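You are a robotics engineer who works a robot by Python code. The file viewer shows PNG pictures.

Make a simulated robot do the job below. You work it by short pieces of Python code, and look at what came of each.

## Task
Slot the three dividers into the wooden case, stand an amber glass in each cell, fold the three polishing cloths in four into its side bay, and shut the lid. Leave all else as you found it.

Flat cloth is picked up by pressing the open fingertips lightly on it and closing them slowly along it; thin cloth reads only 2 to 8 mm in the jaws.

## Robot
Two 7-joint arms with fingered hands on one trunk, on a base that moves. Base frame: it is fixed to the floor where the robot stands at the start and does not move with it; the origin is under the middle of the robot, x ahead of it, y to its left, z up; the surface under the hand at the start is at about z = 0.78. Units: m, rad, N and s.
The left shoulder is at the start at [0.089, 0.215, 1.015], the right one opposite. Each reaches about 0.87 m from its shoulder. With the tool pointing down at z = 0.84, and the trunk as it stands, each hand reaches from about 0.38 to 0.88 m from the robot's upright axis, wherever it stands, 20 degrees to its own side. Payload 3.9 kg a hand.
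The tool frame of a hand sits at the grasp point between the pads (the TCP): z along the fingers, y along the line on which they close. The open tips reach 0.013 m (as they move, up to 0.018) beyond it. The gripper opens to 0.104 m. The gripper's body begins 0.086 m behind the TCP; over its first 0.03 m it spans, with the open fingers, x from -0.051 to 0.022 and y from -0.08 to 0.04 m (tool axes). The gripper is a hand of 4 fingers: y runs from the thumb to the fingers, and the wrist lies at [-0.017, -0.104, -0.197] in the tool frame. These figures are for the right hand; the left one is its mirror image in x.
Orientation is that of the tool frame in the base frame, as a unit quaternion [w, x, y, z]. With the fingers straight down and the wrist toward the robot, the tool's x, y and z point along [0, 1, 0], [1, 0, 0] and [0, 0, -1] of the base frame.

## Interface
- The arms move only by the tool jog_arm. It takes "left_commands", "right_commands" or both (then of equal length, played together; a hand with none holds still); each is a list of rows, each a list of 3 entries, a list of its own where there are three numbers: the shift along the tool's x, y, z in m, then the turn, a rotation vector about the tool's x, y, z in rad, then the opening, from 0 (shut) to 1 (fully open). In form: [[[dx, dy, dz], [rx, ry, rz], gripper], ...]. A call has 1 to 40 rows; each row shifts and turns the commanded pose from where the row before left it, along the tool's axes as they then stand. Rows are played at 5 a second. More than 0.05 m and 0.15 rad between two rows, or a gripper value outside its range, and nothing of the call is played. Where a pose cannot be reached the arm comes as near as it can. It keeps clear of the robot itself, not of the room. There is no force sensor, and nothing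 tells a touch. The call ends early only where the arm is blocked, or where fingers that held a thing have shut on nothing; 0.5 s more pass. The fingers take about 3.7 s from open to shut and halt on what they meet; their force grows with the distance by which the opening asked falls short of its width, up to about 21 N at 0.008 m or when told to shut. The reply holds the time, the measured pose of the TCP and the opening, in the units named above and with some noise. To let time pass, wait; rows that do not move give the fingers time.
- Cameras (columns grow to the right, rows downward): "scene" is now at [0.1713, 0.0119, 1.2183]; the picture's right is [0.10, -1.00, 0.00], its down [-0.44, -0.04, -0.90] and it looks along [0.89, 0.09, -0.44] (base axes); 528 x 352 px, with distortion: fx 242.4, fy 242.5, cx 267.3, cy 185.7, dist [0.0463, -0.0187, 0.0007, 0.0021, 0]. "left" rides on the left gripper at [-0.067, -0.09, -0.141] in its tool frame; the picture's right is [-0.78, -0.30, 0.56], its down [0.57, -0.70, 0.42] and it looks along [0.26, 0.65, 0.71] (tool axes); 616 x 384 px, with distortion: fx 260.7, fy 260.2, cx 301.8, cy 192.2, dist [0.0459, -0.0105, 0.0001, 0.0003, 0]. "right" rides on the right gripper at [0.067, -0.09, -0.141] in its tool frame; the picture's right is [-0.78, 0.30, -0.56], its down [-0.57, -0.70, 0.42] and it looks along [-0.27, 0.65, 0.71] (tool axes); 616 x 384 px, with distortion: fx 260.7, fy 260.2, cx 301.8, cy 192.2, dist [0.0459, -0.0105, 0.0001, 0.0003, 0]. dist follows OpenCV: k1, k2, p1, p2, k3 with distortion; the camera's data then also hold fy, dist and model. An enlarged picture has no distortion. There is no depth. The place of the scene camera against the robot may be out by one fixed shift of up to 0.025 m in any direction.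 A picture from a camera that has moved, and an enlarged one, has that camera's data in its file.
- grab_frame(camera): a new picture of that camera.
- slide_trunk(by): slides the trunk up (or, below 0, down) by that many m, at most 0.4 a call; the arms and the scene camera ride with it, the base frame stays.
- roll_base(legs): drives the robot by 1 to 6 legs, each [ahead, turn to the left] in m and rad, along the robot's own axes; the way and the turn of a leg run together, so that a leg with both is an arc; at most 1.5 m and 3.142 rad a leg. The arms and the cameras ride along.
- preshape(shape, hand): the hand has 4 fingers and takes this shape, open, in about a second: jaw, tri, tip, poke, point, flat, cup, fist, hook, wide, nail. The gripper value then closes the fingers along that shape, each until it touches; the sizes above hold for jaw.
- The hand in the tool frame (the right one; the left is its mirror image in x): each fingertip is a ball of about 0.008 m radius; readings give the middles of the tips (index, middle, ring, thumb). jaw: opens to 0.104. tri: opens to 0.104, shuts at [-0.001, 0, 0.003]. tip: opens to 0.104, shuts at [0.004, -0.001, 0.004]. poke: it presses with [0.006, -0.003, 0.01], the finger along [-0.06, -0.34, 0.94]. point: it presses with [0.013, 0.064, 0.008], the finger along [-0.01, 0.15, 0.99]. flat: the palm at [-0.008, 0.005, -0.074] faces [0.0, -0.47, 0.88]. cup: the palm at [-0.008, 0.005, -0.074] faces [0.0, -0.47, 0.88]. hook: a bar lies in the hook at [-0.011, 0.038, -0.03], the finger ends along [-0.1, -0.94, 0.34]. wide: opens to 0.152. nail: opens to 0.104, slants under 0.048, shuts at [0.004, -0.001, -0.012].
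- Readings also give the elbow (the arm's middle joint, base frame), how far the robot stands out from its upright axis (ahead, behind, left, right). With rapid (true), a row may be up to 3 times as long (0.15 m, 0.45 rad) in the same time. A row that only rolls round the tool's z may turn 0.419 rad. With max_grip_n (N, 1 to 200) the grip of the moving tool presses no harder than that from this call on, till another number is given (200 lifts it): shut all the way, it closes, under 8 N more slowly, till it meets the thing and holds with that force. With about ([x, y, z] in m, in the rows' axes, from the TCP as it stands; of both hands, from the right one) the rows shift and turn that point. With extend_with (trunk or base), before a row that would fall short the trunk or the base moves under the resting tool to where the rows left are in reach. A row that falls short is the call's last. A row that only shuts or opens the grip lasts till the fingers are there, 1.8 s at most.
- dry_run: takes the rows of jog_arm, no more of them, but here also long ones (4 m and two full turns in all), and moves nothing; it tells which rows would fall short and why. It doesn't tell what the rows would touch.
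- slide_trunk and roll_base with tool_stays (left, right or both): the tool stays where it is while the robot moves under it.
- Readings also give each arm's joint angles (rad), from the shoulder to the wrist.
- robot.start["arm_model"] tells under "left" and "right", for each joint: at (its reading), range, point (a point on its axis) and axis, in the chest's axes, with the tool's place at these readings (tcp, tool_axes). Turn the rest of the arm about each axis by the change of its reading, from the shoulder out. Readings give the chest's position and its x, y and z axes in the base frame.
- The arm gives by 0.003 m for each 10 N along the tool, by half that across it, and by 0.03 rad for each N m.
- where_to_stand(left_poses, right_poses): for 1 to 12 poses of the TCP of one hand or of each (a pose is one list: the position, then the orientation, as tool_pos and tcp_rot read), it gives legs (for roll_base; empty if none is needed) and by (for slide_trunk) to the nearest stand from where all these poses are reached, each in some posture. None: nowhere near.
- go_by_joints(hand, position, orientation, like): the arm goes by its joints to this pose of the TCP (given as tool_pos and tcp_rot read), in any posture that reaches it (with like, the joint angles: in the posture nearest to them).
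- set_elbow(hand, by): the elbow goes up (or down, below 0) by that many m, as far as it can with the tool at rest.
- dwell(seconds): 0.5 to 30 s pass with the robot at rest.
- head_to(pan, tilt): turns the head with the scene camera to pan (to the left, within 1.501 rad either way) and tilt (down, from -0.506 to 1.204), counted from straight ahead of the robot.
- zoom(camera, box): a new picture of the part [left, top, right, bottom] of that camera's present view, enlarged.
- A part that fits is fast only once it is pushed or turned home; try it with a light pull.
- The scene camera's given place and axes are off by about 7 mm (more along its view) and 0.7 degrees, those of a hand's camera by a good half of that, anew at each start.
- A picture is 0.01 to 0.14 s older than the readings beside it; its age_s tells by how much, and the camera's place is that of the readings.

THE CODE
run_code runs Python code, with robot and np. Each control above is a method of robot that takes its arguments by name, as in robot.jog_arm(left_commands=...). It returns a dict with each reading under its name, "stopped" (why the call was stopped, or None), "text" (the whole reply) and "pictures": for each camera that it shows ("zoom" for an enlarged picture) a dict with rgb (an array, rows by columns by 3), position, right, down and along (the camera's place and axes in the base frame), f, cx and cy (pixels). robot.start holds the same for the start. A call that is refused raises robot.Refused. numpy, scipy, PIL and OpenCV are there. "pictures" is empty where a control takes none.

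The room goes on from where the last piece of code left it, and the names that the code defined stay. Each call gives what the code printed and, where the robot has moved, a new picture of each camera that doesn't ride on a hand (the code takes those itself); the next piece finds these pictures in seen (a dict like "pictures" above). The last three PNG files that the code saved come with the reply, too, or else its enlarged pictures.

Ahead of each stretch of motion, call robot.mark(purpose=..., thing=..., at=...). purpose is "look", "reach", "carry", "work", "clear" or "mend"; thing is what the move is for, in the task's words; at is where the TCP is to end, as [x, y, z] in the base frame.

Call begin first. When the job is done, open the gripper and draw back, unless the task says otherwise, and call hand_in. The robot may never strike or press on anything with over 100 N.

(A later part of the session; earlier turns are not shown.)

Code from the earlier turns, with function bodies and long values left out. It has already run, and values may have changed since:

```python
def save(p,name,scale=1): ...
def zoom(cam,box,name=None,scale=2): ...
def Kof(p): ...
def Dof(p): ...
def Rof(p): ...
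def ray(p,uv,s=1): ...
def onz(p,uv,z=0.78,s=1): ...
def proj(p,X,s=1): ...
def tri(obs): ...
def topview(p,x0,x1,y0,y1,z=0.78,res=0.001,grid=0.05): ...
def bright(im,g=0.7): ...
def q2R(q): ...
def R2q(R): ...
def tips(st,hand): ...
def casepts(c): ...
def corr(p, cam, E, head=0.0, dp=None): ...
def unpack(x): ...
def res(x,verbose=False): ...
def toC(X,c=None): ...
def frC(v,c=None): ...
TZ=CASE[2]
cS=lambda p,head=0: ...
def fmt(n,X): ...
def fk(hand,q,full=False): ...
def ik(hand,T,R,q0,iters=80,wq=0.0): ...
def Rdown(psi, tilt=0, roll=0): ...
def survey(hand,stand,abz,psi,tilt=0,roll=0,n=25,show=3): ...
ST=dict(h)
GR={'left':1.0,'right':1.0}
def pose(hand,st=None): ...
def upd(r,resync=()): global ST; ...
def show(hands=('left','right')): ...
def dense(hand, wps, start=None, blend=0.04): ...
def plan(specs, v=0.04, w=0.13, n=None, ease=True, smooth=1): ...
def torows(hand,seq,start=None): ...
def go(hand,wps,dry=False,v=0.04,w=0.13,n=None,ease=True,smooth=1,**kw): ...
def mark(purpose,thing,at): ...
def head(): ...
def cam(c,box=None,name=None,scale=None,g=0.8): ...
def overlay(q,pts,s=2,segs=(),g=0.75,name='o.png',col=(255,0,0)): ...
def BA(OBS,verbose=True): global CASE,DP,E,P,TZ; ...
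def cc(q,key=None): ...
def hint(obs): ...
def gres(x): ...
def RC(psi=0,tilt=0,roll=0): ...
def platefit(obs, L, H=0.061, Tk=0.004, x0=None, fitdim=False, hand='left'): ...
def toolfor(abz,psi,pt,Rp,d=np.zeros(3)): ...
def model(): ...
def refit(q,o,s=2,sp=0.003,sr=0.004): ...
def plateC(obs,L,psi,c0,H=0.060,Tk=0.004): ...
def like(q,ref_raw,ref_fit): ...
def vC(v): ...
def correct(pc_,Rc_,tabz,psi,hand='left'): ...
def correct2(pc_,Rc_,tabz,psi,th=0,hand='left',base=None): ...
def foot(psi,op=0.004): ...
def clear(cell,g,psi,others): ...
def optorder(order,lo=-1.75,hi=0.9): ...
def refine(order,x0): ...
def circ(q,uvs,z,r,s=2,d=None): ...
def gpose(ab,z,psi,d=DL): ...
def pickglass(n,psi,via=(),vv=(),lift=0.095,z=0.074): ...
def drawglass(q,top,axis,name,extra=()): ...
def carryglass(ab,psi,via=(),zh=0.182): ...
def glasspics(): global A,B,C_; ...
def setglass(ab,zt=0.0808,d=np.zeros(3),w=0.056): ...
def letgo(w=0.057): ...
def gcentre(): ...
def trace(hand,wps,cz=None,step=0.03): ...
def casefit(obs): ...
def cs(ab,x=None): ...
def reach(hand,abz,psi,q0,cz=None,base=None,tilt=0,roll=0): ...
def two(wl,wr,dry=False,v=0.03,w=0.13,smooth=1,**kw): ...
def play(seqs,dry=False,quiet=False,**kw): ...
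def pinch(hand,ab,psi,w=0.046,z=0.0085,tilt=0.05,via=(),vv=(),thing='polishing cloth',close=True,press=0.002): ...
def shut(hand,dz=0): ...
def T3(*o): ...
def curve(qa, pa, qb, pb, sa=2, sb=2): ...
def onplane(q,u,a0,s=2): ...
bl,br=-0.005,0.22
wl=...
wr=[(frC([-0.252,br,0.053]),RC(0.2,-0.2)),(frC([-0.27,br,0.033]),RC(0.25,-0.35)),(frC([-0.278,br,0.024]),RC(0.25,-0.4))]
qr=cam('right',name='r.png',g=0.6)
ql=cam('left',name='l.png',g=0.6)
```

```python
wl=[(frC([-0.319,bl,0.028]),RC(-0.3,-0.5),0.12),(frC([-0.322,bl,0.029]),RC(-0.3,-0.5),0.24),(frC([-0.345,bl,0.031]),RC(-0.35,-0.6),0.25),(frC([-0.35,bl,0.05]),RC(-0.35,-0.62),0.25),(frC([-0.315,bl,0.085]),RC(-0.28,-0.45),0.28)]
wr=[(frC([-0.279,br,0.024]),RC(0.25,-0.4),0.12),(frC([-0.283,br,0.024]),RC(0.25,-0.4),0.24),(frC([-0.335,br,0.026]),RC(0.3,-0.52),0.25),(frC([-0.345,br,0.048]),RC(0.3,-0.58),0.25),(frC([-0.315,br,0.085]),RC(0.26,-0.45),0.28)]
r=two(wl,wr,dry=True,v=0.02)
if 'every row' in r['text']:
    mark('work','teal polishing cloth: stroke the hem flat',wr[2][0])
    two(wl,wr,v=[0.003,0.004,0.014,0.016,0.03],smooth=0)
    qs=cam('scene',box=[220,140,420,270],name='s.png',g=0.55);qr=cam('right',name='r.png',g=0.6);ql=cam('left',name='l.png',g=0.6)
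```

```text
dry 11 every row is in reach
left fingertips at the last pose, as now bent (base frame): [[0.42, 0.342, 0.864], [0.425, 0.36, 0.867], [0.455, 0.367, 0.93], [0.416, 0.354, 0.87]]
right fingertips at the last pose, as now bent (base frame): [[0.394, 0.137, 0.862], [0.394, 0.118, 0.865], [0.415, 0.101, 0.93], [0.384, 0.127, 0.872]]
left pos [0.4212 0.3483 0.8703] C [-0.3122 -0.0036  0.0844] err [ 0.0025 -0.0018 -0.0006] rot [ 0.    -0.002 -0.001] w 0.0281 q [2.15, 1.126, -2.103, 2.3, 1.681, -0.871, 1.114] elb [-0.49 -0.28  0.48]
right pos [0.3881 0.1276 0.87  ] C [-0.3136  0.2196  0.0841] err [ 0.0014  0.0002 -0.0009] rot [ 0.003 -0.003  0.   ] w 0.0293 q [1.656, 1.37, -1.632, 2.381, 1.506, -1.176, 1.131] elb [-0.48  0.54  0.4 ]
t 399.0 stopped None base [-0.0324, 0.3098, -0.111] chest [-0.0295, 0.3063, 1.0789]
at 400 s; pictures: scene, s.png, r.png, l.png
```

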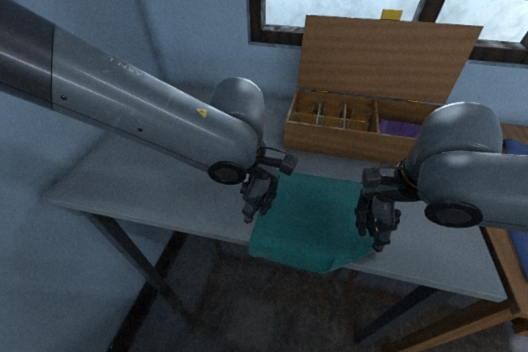

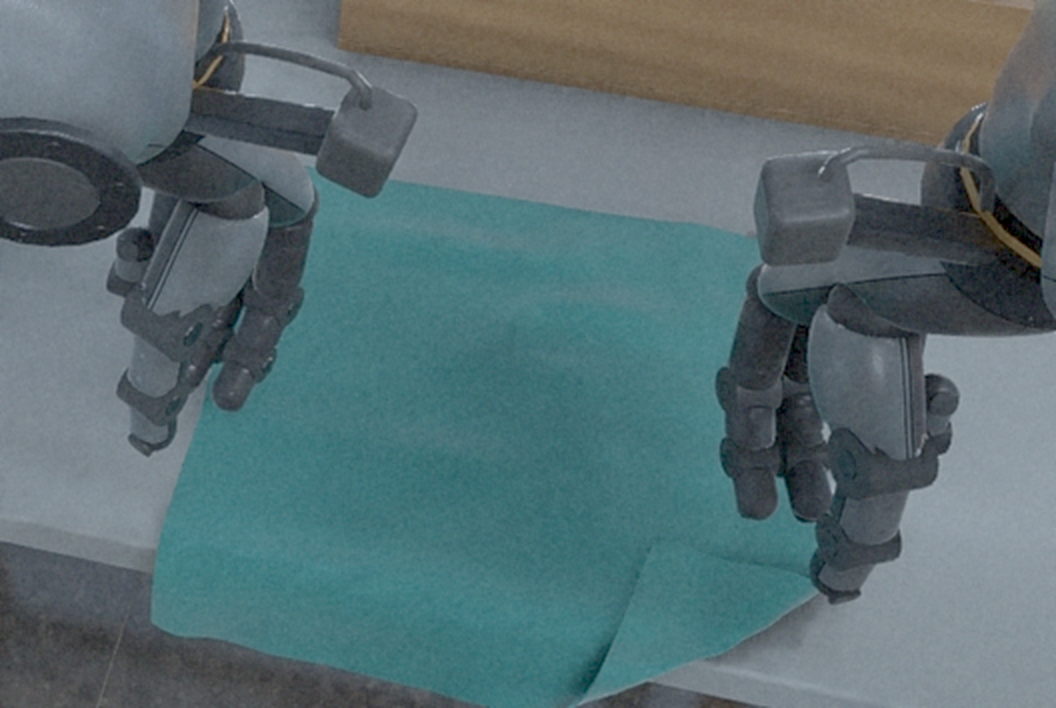

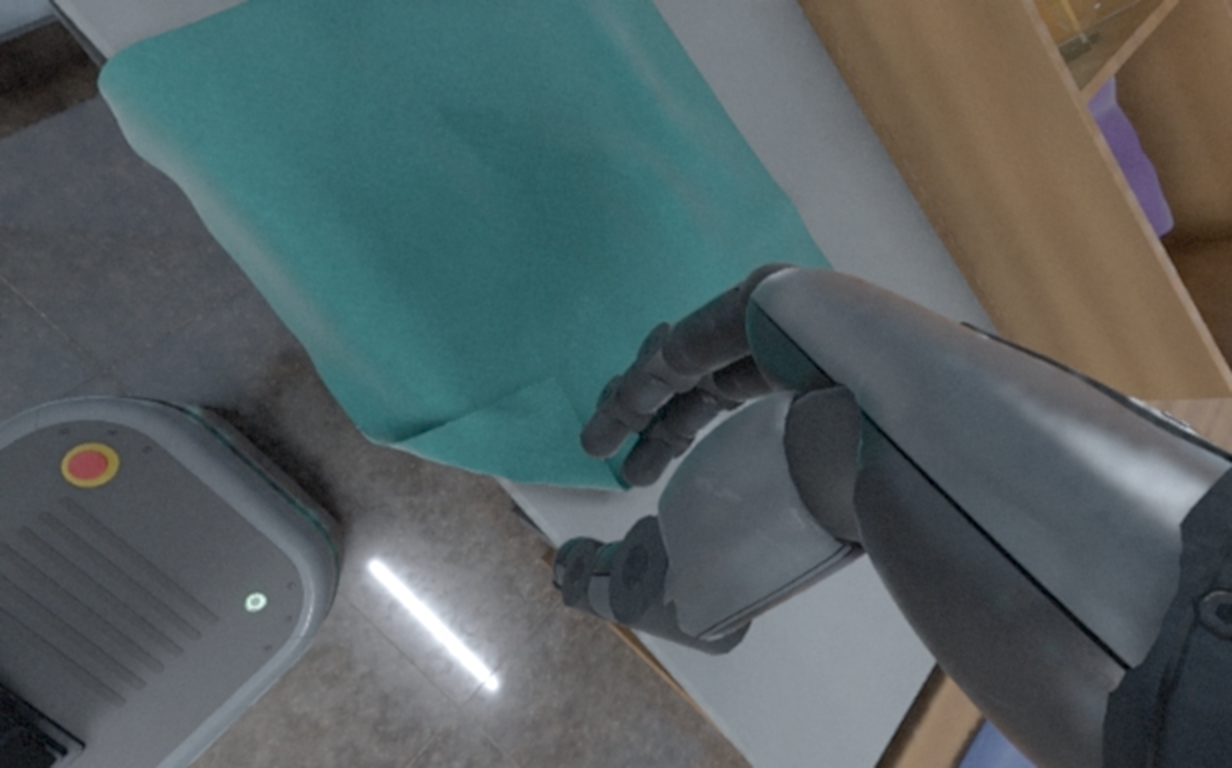

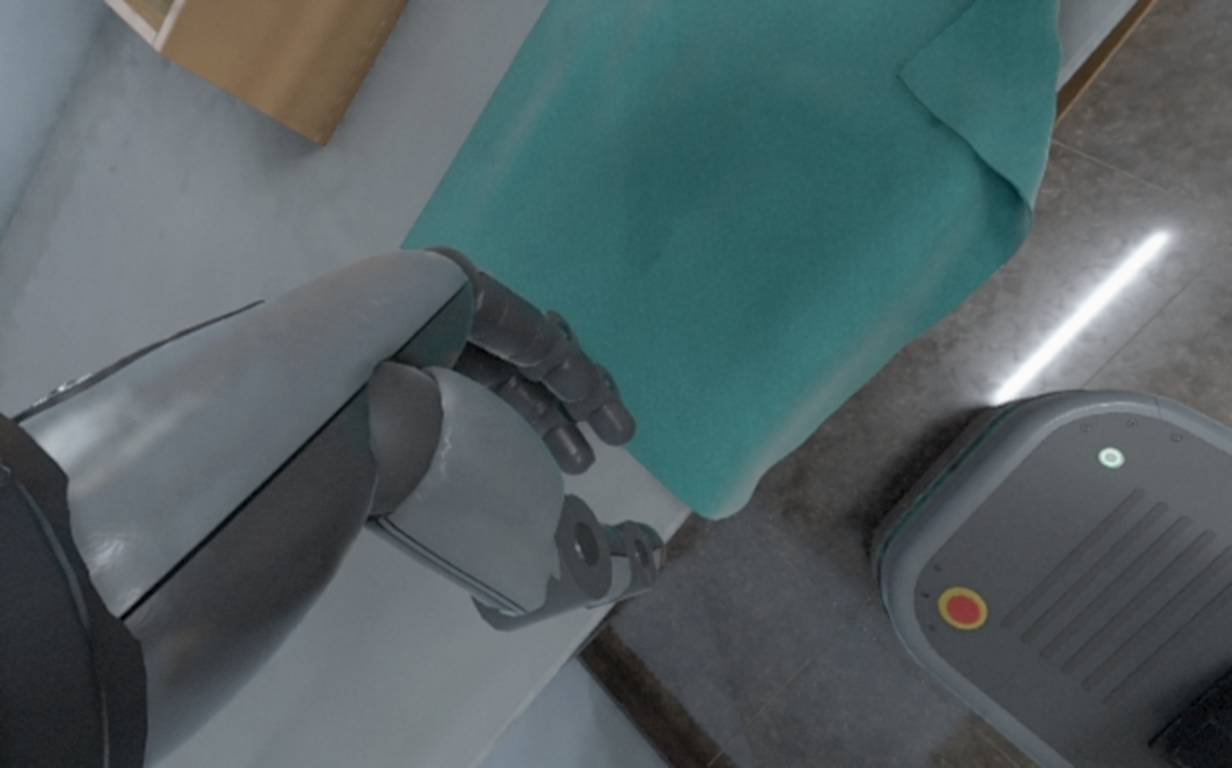

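```python
for q_,uv in [(ql,(402,247)),(ql,(548,0)),(ql,(690,510)),(ql,(630,447)),(qr,(655,0)),(qr,(830,267)),(qr,(628,488)),(qr,(555,379)),(qr,(245,0)),(qs,(390,181)),(qs,(750,238)),(qs,(200,420))]:
    print(q_['cam'],uv,toC(onz(q_,uv,TZ+0.002,2)).round(4))
```

```text
left (402, 247) [-0.1015 -0.0155  0.002 ]
left (548, 0) [-0.097  0.144  0.002]
left (690, 510) [-0.3306 -0.0155  0.002 ]
left (630, 447) [-0.2897 -0.0125  0.002 ]
right (655, 0) [-0.0961  0.0691  0.002 ]
right (830, 267) [-0.0948  0.2507  0.002 ]
right (628, 488) [-0.2848  0.2561  0.002 ]
right (555, 379) [-0.2777  0.1892  0.002 ]
right (245, 0) [-0.2758 -0.0096  0.002 ]
scene (390, 181) [-0.0988  0.0455  0.002 ]
scene (750, 238) [-0.0963  0.2287  0.002 ]
scene (200, 420) [-0.2671 -0.0135  0.002 ]
at 400 s; pictures: none, as the robot has not moved
```

```python
am=-0.228;bl,br=0.013,0.227
RL=RC(-0.05,0.015);RR=RC(0.05,0.015)
pl=frC([am,bl,0.008]);pr=frC([am,br,0.005])
wl=[(pl+vC([-0.025,0,0.05]),RC(-0.12,-0.15),0.34),(pl+[0,0,0.022],RL,0.36),(pl+[0,0,0.007],),(pl,)]
wr=[(pr+vC([-0.025,0,0.05]),RC(0.12,-0.15),0.34),(pr+[0,0,0.022],RR,0.36),(pr+[0,0,0.007],),(pr,)]
r=two(wl,wr,dry=True,v=0.02)
if 'every row' in r['text']:
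    mark('reach','teal polishing cloth, both ends of its midline',pr)
    two(wl,wr,v=[0.03,0.02,0.008,0.003],smooth=0)
    print(toC(tips(ST,'left')).round(4));print(toC(tips(ST,'right')).round(4))
    qr=cam('right',name='r.png',g=0.6);ql=cam('left',name='l.png',g=0.6)
```

```text
dry 8 every row is in reach
left fingertips at the last pose, as now bent (base frame): [[0.524, 0.306, 0.789], [0.528, 0.326, 0.789], [0.503, 0.35, 0.847], [0.482, 0.323, 0.789]]
right fingertips at the last pose, as now bent (base frame): [[0.496, 0.115, 0.786], [0.494, 0.095, 0.786], [0.462, 0.079, 0.844], [0.45, 0.111, 0.786]]
left pos [0.5054 0.3183 0.7965] C [-0.2246  0.0142  0.0106] err [ 0.0032 -0.0016  0.0026] rot [-0.001 -0.003  0.004] w 0.0376 q [1.808, 1.011, -2.162, 2.206, 0.607, -0.881, 1.969] elb [-0.44 -0.27  0.41]
right pos [0.4727 0.1086 0.7934] C [-0.2272  0.2264  0.0075] err [0.0009 0.0005 0.0025] rot [-0.     0.002 -0.002] w 0.0384 q [1.377, 1.299, -1.796, 2.297, 0.534, -1.016, 1.705] elb [-0.47  0.54  0.34]
t 402.6 stopped None base [-0.0324, 0.3098, -0.111] chest [-0.031, 0.3065, 1.0789]
[[-0.1989  0.0242  0.0077]
 [-0.1989  0.0053  0.0071]
 [-0.2308 -0.0162  0.064 ]
 [-0.2515  0.0116  0.0076]]
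[[-0.2013  0.2153  0.004 ]
 [-0.2004  0.236   0.0051]
 [-0.2339  0.2567  0.0615]
 [-0.254   0.2277  0.0042]]
at 403 s; pictures: scene, r.png, l.png
```

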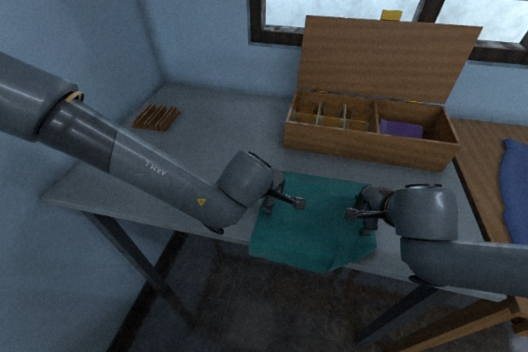

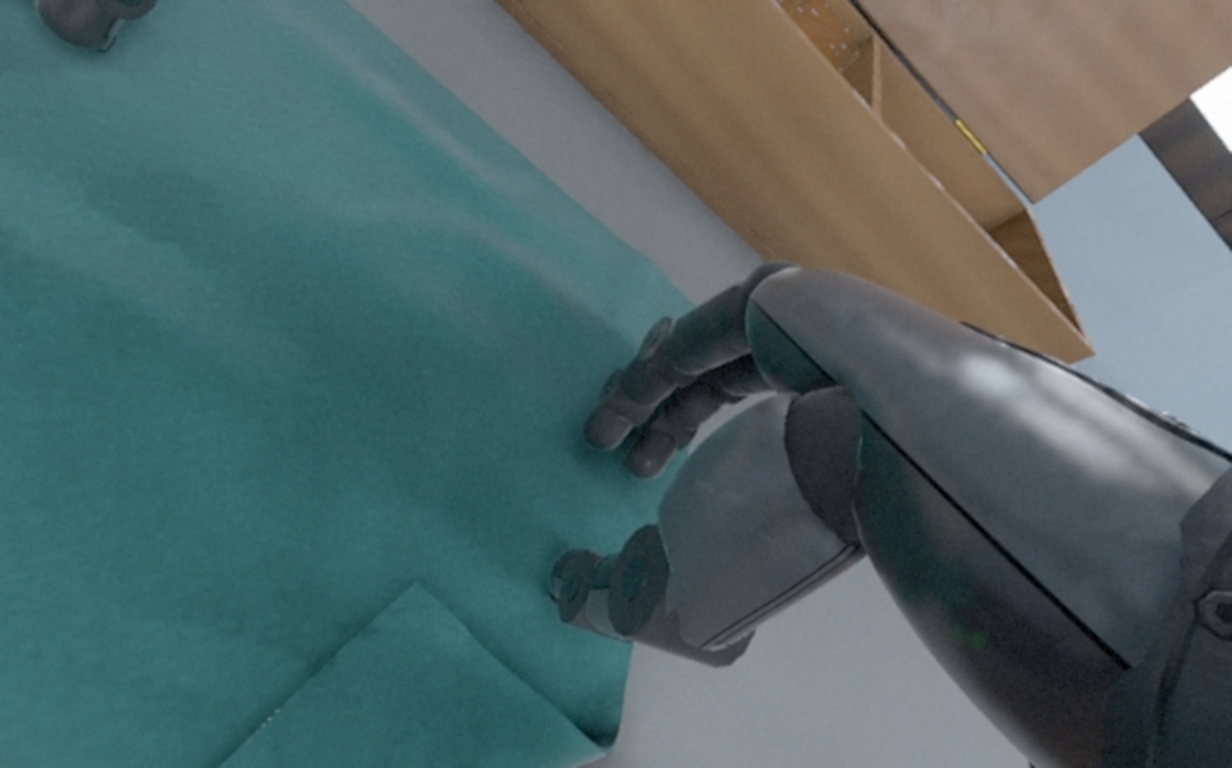

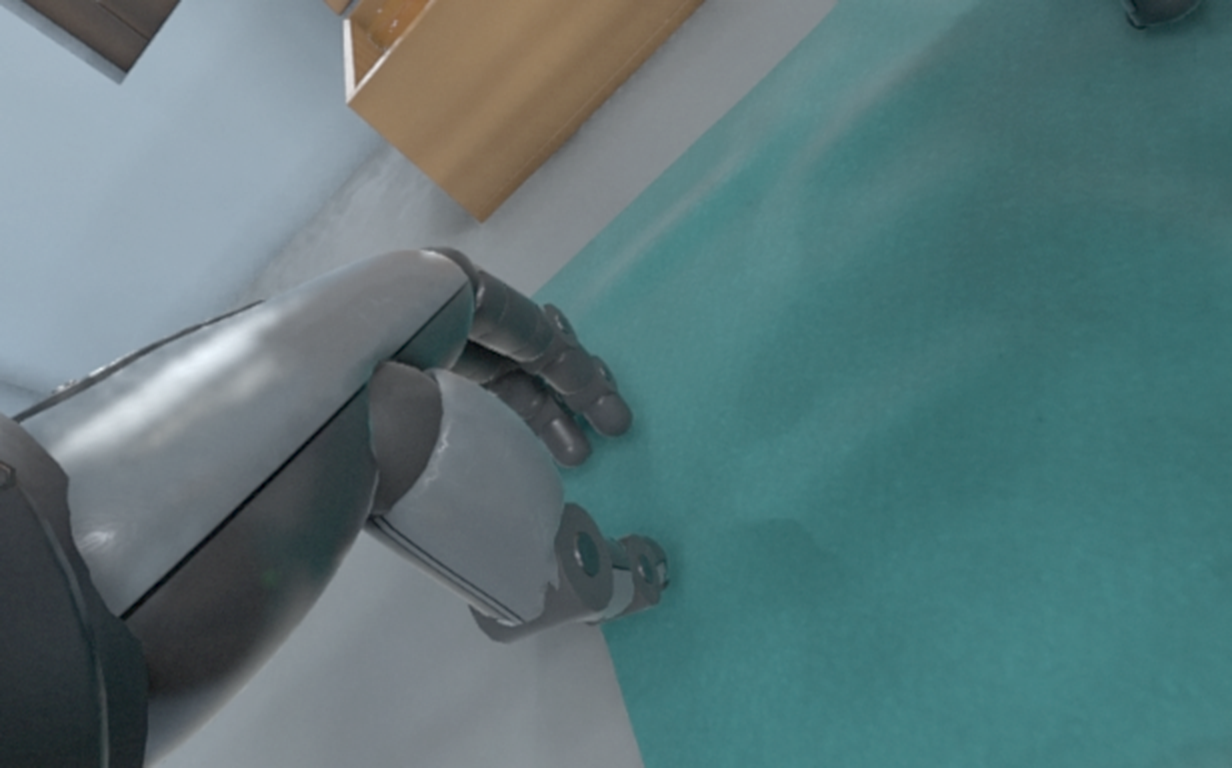

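```python
gs=[0.32,0.28,0.24,0.20,0.16,0.12,0.08,0.04,0,0,0]
play({'left':[(pl+[0,0,-0.0018*min(i+1,7)/7],RL,g) for i,g in enumerate(gs)],'right':[(pr+[0,0,-0.0018*min(i+1,7)/7],RR,g) for i,g in enumerate(gs)]})
qr=cam('right',name='r.png',g=0.6);ql=cam('left',name='l.png',g=0.6)
```

```text
left pos [0.5054 0.318  0.7956] C [-0.2246  0.0144  0.0097] err [ 0.0032 -0.0019  0.0035] rot [-0.007 -0.005  0.004] w 0.0068 q [1.801, 1.012, -2.162, 2.206, 0.593, -0.883, 1.977] elb [-0.44 -0.28  0.4 ]
right pos [0.4738 0.1083 0.7929] C [-0.226   0.2265  0.007 ] err [0.002  0.0002 0.0038] rot [-0.009  0.005 -0.002] w 0.0049 q [1.37, 1.299, -1.796, 2.295, 0.52, -1.012, 1.712] elb [-0.47  0.54  0.34]
t 406.2 stopped None base [-0.0324, 0.3098, -0.111] chest [-0.0309, 0.3064, 1.0788]
at 406 s; pictures: scene, r.png, l.png
```

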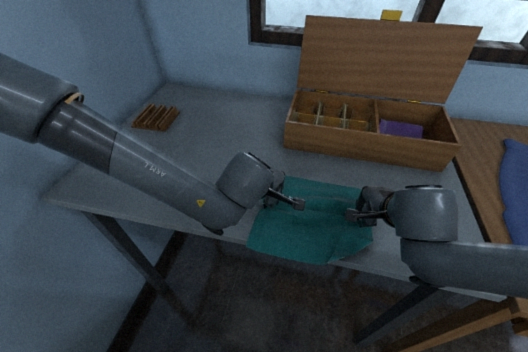

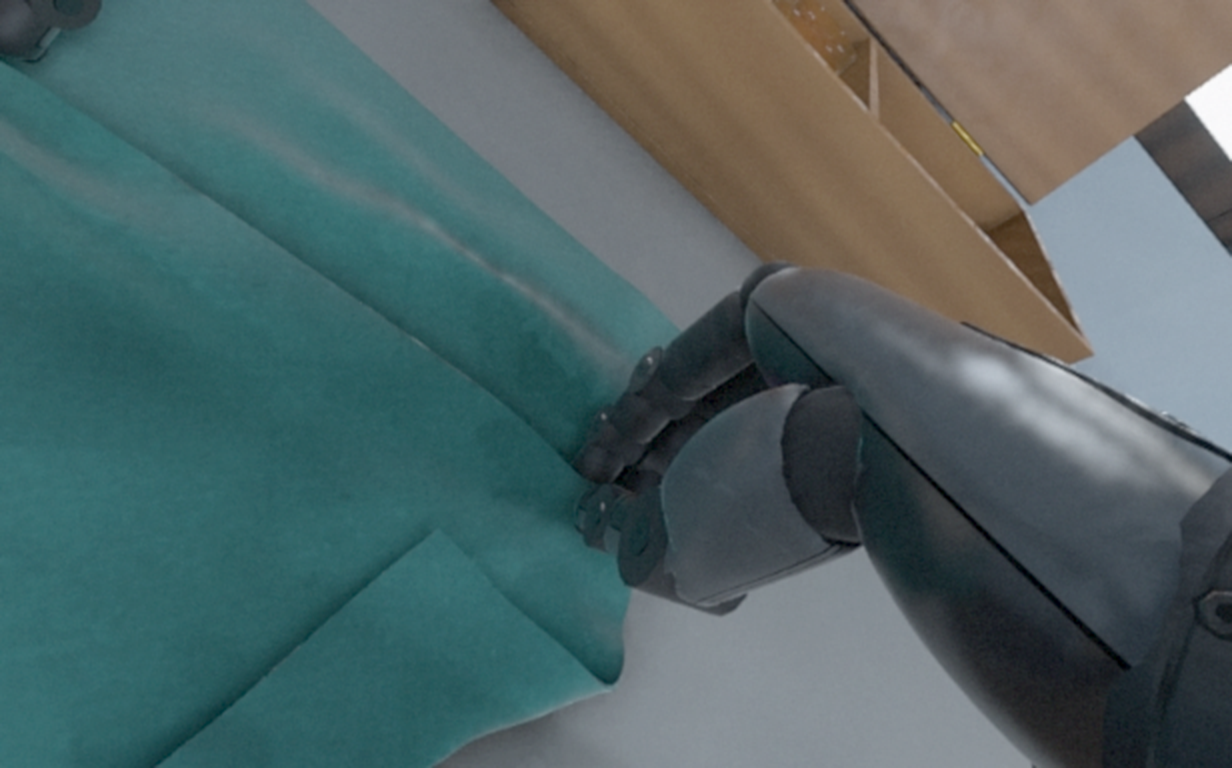

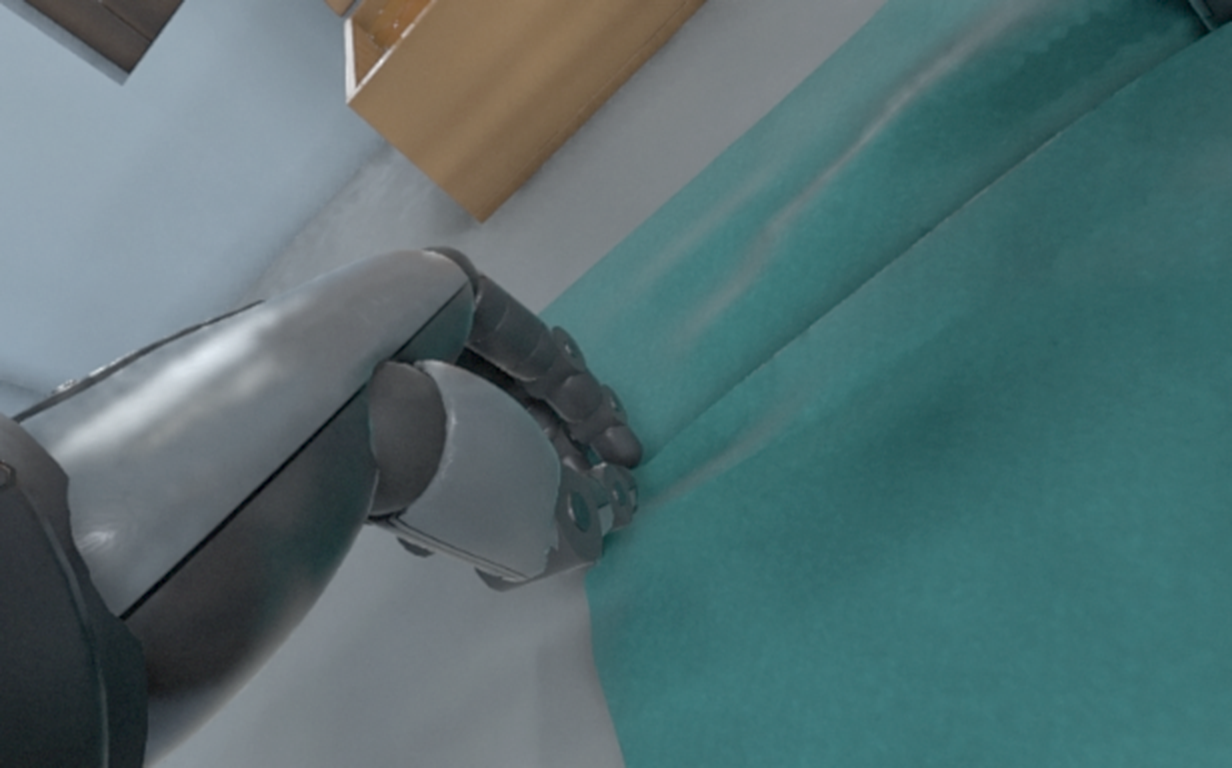

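```python
show()
print(pl,pr,GR)
q=cam('scene',name='s.png')
```

```text
left pos [0.5054 0.318  0.7956] C [-0.2246  0.0144  0.0097] err [ 0.0032 -0.0019  0.0035] rot [-0.007 -0.005  0.004] w 0.0068 q [1.801, 1.012, -2.162, 2.206, 0.593, -0.883, 1.977] elb [-0.44 -0.28  0.4 ]
right pos [0.4738 0.1083 0.7929] C [-0.226   0.2265  0.007 ] err [0.002  0.0002 0.0038] rot [-0.009  0.005 -0.002] w 0.0049 q [1.37, 1.299, -1.796, 2.295, 0.52, -1.012, 1.712] elb [-0.47  0.54  0.34]
t 406.2 stopped None base [-0.0324, 0.3098, -0.111] chest [-0.0309, 0.3064, 1.0788]
[0.5022 0.3199 0.7939] [0.4718 0.1081 0.7909] {'left': 0.0, 'right': 0.0}
at 406 s; pictures: s.png
```

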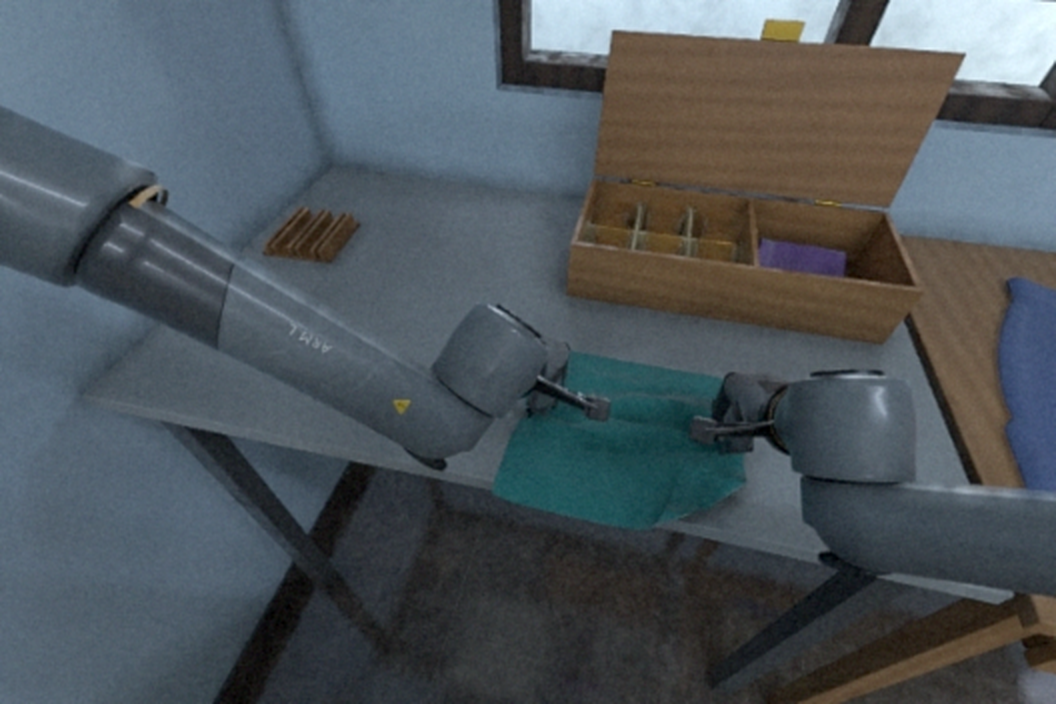

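```python
mark('work','teal polishing cloth',frC([-0.222,br,0.175]))
r=two([(frC([-0.228,bl,0.04]),RL,0)],[(frC([-0.228,br,0.04]),RR,0)],v=0.008)
show()
if ST['left_grip_width']>0.001 and ST['right_grip_width']>0.001:
    r=two([(frC([-0.222,bl,0.175]),RL,0)],[(frC([-0.222,br,0.175]),RR,0)],v=0.016)
    show()
q=cam('scene',name='s.png');ql=cam('left',name='l.png');qr=cam('right',name='r.png')
```

```text
left pos [0.5043 0.3188 0.8251] C [-0.2258  0.0138  0.0392] err [ 0.0021 -0.0011 -0.0008] rot [ 0.003 -0.005  0.004] w 0.0046 q [1.871, 1.059, -2.14, 2.253, 0.698, -0.892, 1.908] elb [-0.45 -0.28  0.42]
right pos [0.4732 0.1085 0.8245] C [-0.2267  0.2264  0.0386] err [ 0.0014  0.0004 -0.0014] rot [ 0.002  0.005 -0.001] w 0.0034 q [1.429, 1.346, -1.752, 2.346, 0.637, -1.042, 1.653] elb [-0.48  0.55  0.35]
t 408.0 stopped None base [-0.0324, 0.3098, -0.111] chest [-0.0294, 0.3061, 1.0788]
left pos [0.5043 0.3188 0.8251] C [-0.2258  0.0138  0.0392] err [ 0.0021 -0.0011 -0.0008] rot [ 0.003 -0.005  0.004] w 0.0046 q [1.871, 1.059, -2.14, 2.253, 0.698, -0.892, 1.908] elb [-0.45 -0.28  0.42]
right pos [0.4732 0.1085 0.8245] C [-0.2267  0.2264  0.0386] err [ 0.0014  0.0004 -0.0014] rot [ 0.002  0.005 -0.001] w 0.0034 q [1.429, 1.346, -1.752, 2.346, 0.637, -1.042, 1.653] elb [-0.48  0.55  0.35]
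t 408.0 stopped None base [-0.0324, 0.3098, -0.111] chest [-0.0294, 0.3061, 1.0788]
left pos [0.5108 0.3178 0.9601] C [-0.2192  0.0139  0.1742] err [ 0.0026 -0.0013 -0.0008] rot [ 0.003 -0.002  0.007] w 0.0046 q [2.182, 1.197, -2.035, 2.299, 1.197, -0.934, 1.592] elb [-0.51 -0.29  0.49]
right pos [0.4796 0.1073 0.9604] C [-0.2202  0.2267  0.1745] err [ 0.0019  0.0001 -0.0005] rot [ 0.002 -0.001 -0.001] w 0.0034 q [1.705, 1.468, -1.58, 2.391, 1.121, -1.155, 1.424] elb [-0.51  0.55  0.41]
t 410.5 stopped None base [-0.0324, 0.3098, -0.111] chest [-0.0293, 0.3061, 1.0784]
left pos [0.5108 0.3178 0.9601] C [-0.2192  0.0139  0.1742] err [ 0.0026 -0.0013 -0.0008] rot [ 0.003 -0.002  0.007] w 0.0046 q [2.182, 1.197, -2.035, 2.299, 1.197, -0.934, 1.592] elb [-0.51 -0.29  0.49]
right pos [0.4796 0.1073 0.9604] C [-0.2202  0.2267  0.1745] err [ 0.0019  0.0001 -0.0005] rot [ 0.002 -0.001 -0.001] w 0.0034 q [1.705, 1.468, -1.58, 2.391, 1.121, -1.155, 1.424] elb [-0.51  0.55  0.41]
t 410.5 stopped None base [-0.0324, 0.3098, -0.111] chest [-0.0293, 0.3061, 1.0784]
at 411 s; pictures: scene, s.png, l.png, r.png
```

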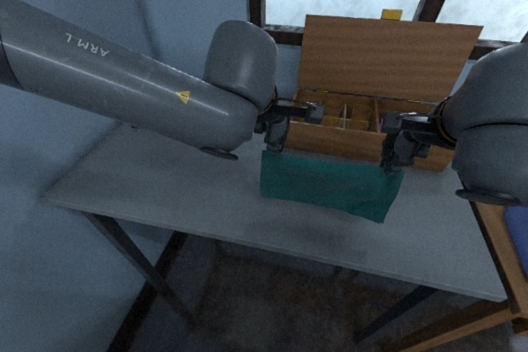

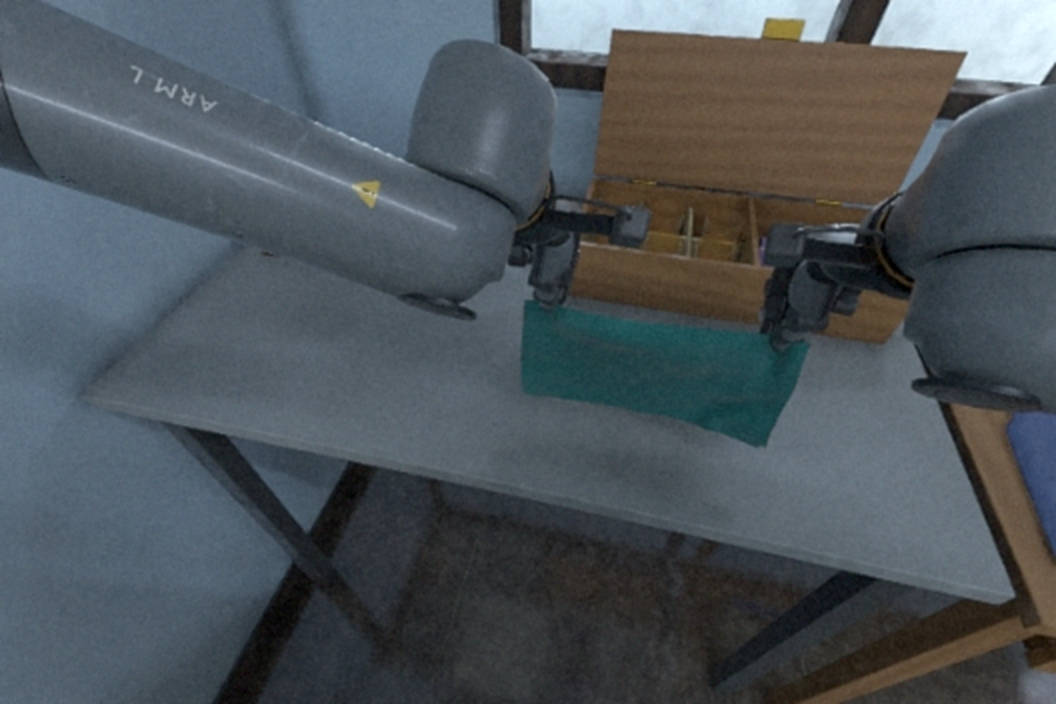

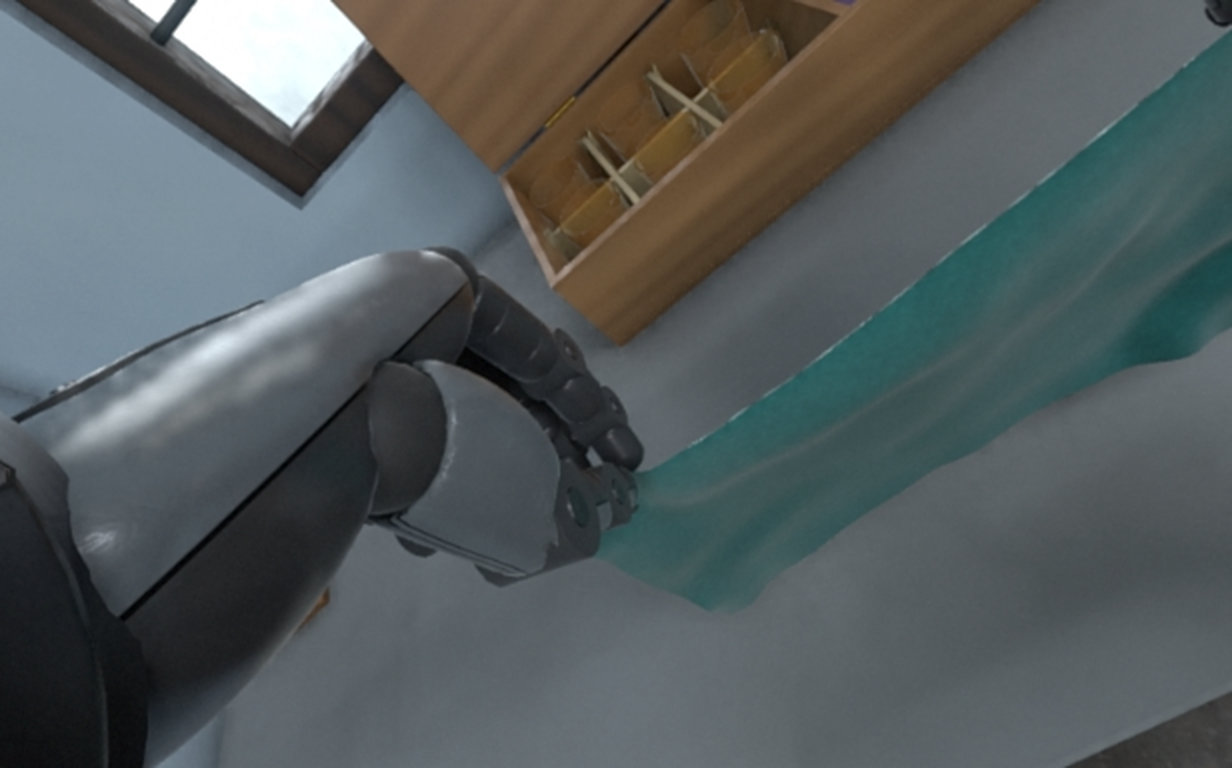

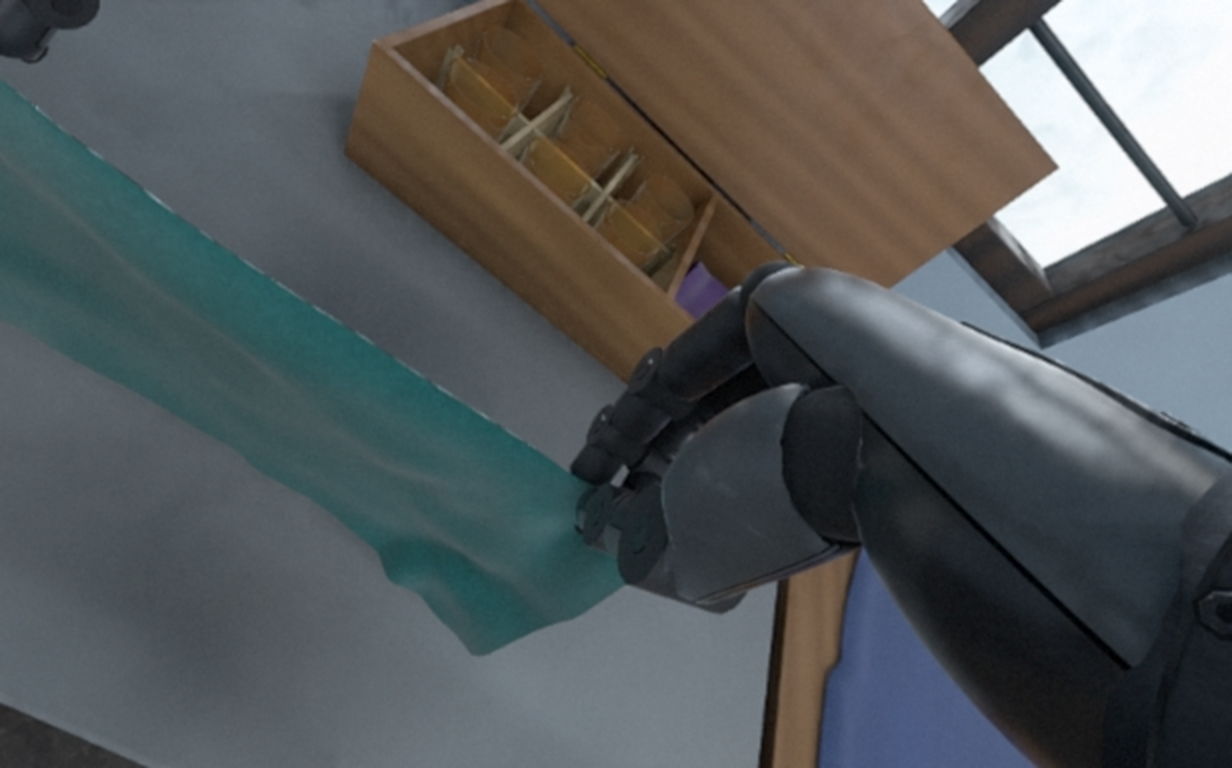

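```python
print(T3((q,(766,446),2),(qr,(480,655),2)))
print(T3((q,(523,392),2),(ql,(715,610),2)))
for uv in [(766,446),(523,392),(640,412),(700,425),(525,302),(808,342),(660,318)]:
    print(uv,onplane(q,uv,-0.222))
z=cam('scene',box=[245,130,425,250],name='z.png')
```

```text
(array([-0.2493,  0.2552,  0.0475]), array([0.0009, 0.0009]))
(array([-0.2273, -0.0165,  0.0368]), array([0.0037, 0.0037]))
(766, 446) [-0.222   0.2706  0.012 ]
(523, 392) [-0.222  -0.0147  0.0276]
(640, 412) [-0.222   0.1256  0.0309]
(700, 425) [-0.222   0.194   0.0276]
(525, 302) [-0.222  -0.0113  0.1698]
(808, 342) [-0.222   0.25    0.1743]
(660, 318) [-0.222   0.1197  0.176 ]
at 411 s; pictures: z.png
```

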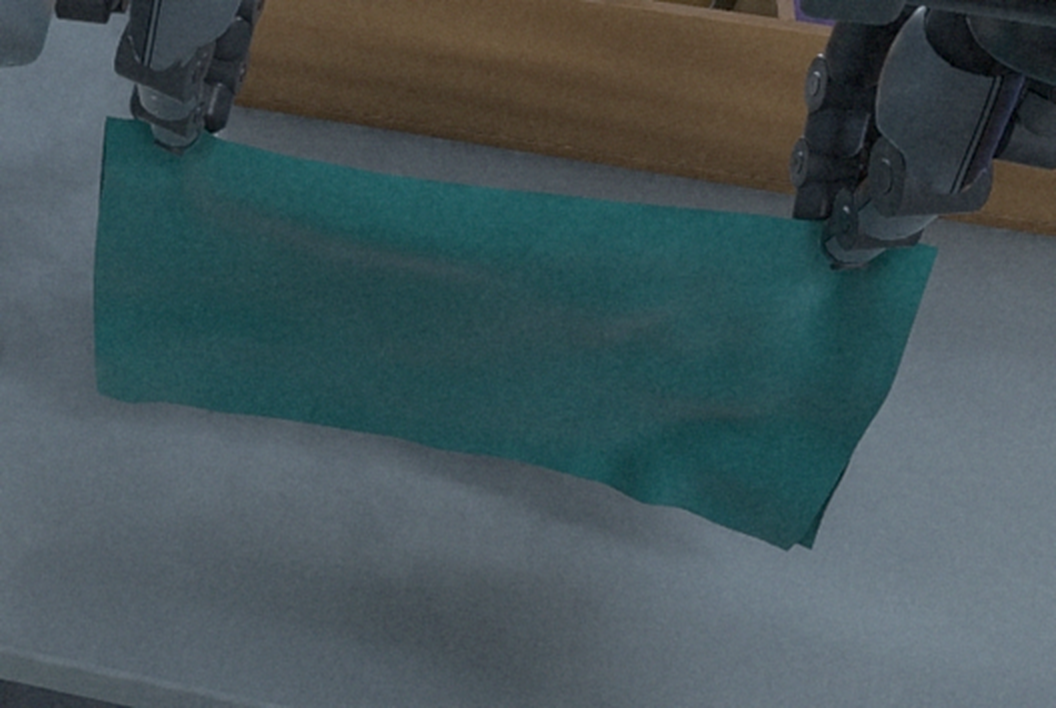

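```python
mark('work','teal polishing cloth',frC([-0.076,br,0.02]))
path=[(-0.215,0.145),(-0.19,0.125),(-0.155,0.10),(-0.12,0.068),(-0.092,0.038),(-0.076,0.02)]
wl=[(frC([a,bl,z_]),RL,0) for a,z_ in path];wr=[(frC([a,br,z_]),RR,0) for a,z_ in path]
r=two(wl,wr,dry=True,v=0.014)
print(r['text'][:200])
if 'every row' in r['text']:
    r=two(wl,wr,v=0.014)
q=cam('scene',name='s.png');ql=cam('left',name='l.png');qr=cam('right',name='r.png')
```

```text
dry 18 every row is in reach
left fingertips at the last pose, as now bent (base frame): [[0.663, 0.287, 0.802], [0.663, 0.306, 0.803], [0.654, 0.328, 0.87], [0.653, 0.297, 0.805]]
right fingertips at the last pose, as now bent (base frame): [[0.632, 0.094, 0.8], [0.628, 0.076, 0.802], [0.615, 0.058, 0.868], [0.618, 0.089, 0.803]]
every row is in reach
left fingertips at the last pose, as now bent (base frame): [[0.663, 0.287, 0.802], [0.663, 0.306, 0.803], [0.654, 0.328, 0.87], [0.653, 0.297, 0.805]]
right fingertips at the la
left pos [0.6549 0.2965 0.8048] C [-0.0736  0.0145  0.0189] err [ 0.0022 -0.0018 -0.0011] rot [-0.001 -0.003  0.003] w 0.0046 q [1.777, 0.771, -2.094, 1.646, 0.991, -0.648, 1.604] elb [-0.41 -0.22  0.39]
right pos [0.6227 0.087  0.8044] C [-0.0756  0.2264  0.0185] err [ 0.0005  0.0005 -0.0015] rot [ 0.002 -0.004 -0.001] w 0.0034 q [1.457, 1.031, -1.728, 1.747, 0.871, -0.84, 1.396] elb [-0.42  0.48  0.33]
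t 415.6 stopped None base [-0.0324, 0.3098, -0.111] chest [-0.0296, 0.3062, 1.0778]
at 416 s; pictures: scene, s.png, l.png, r.png
```

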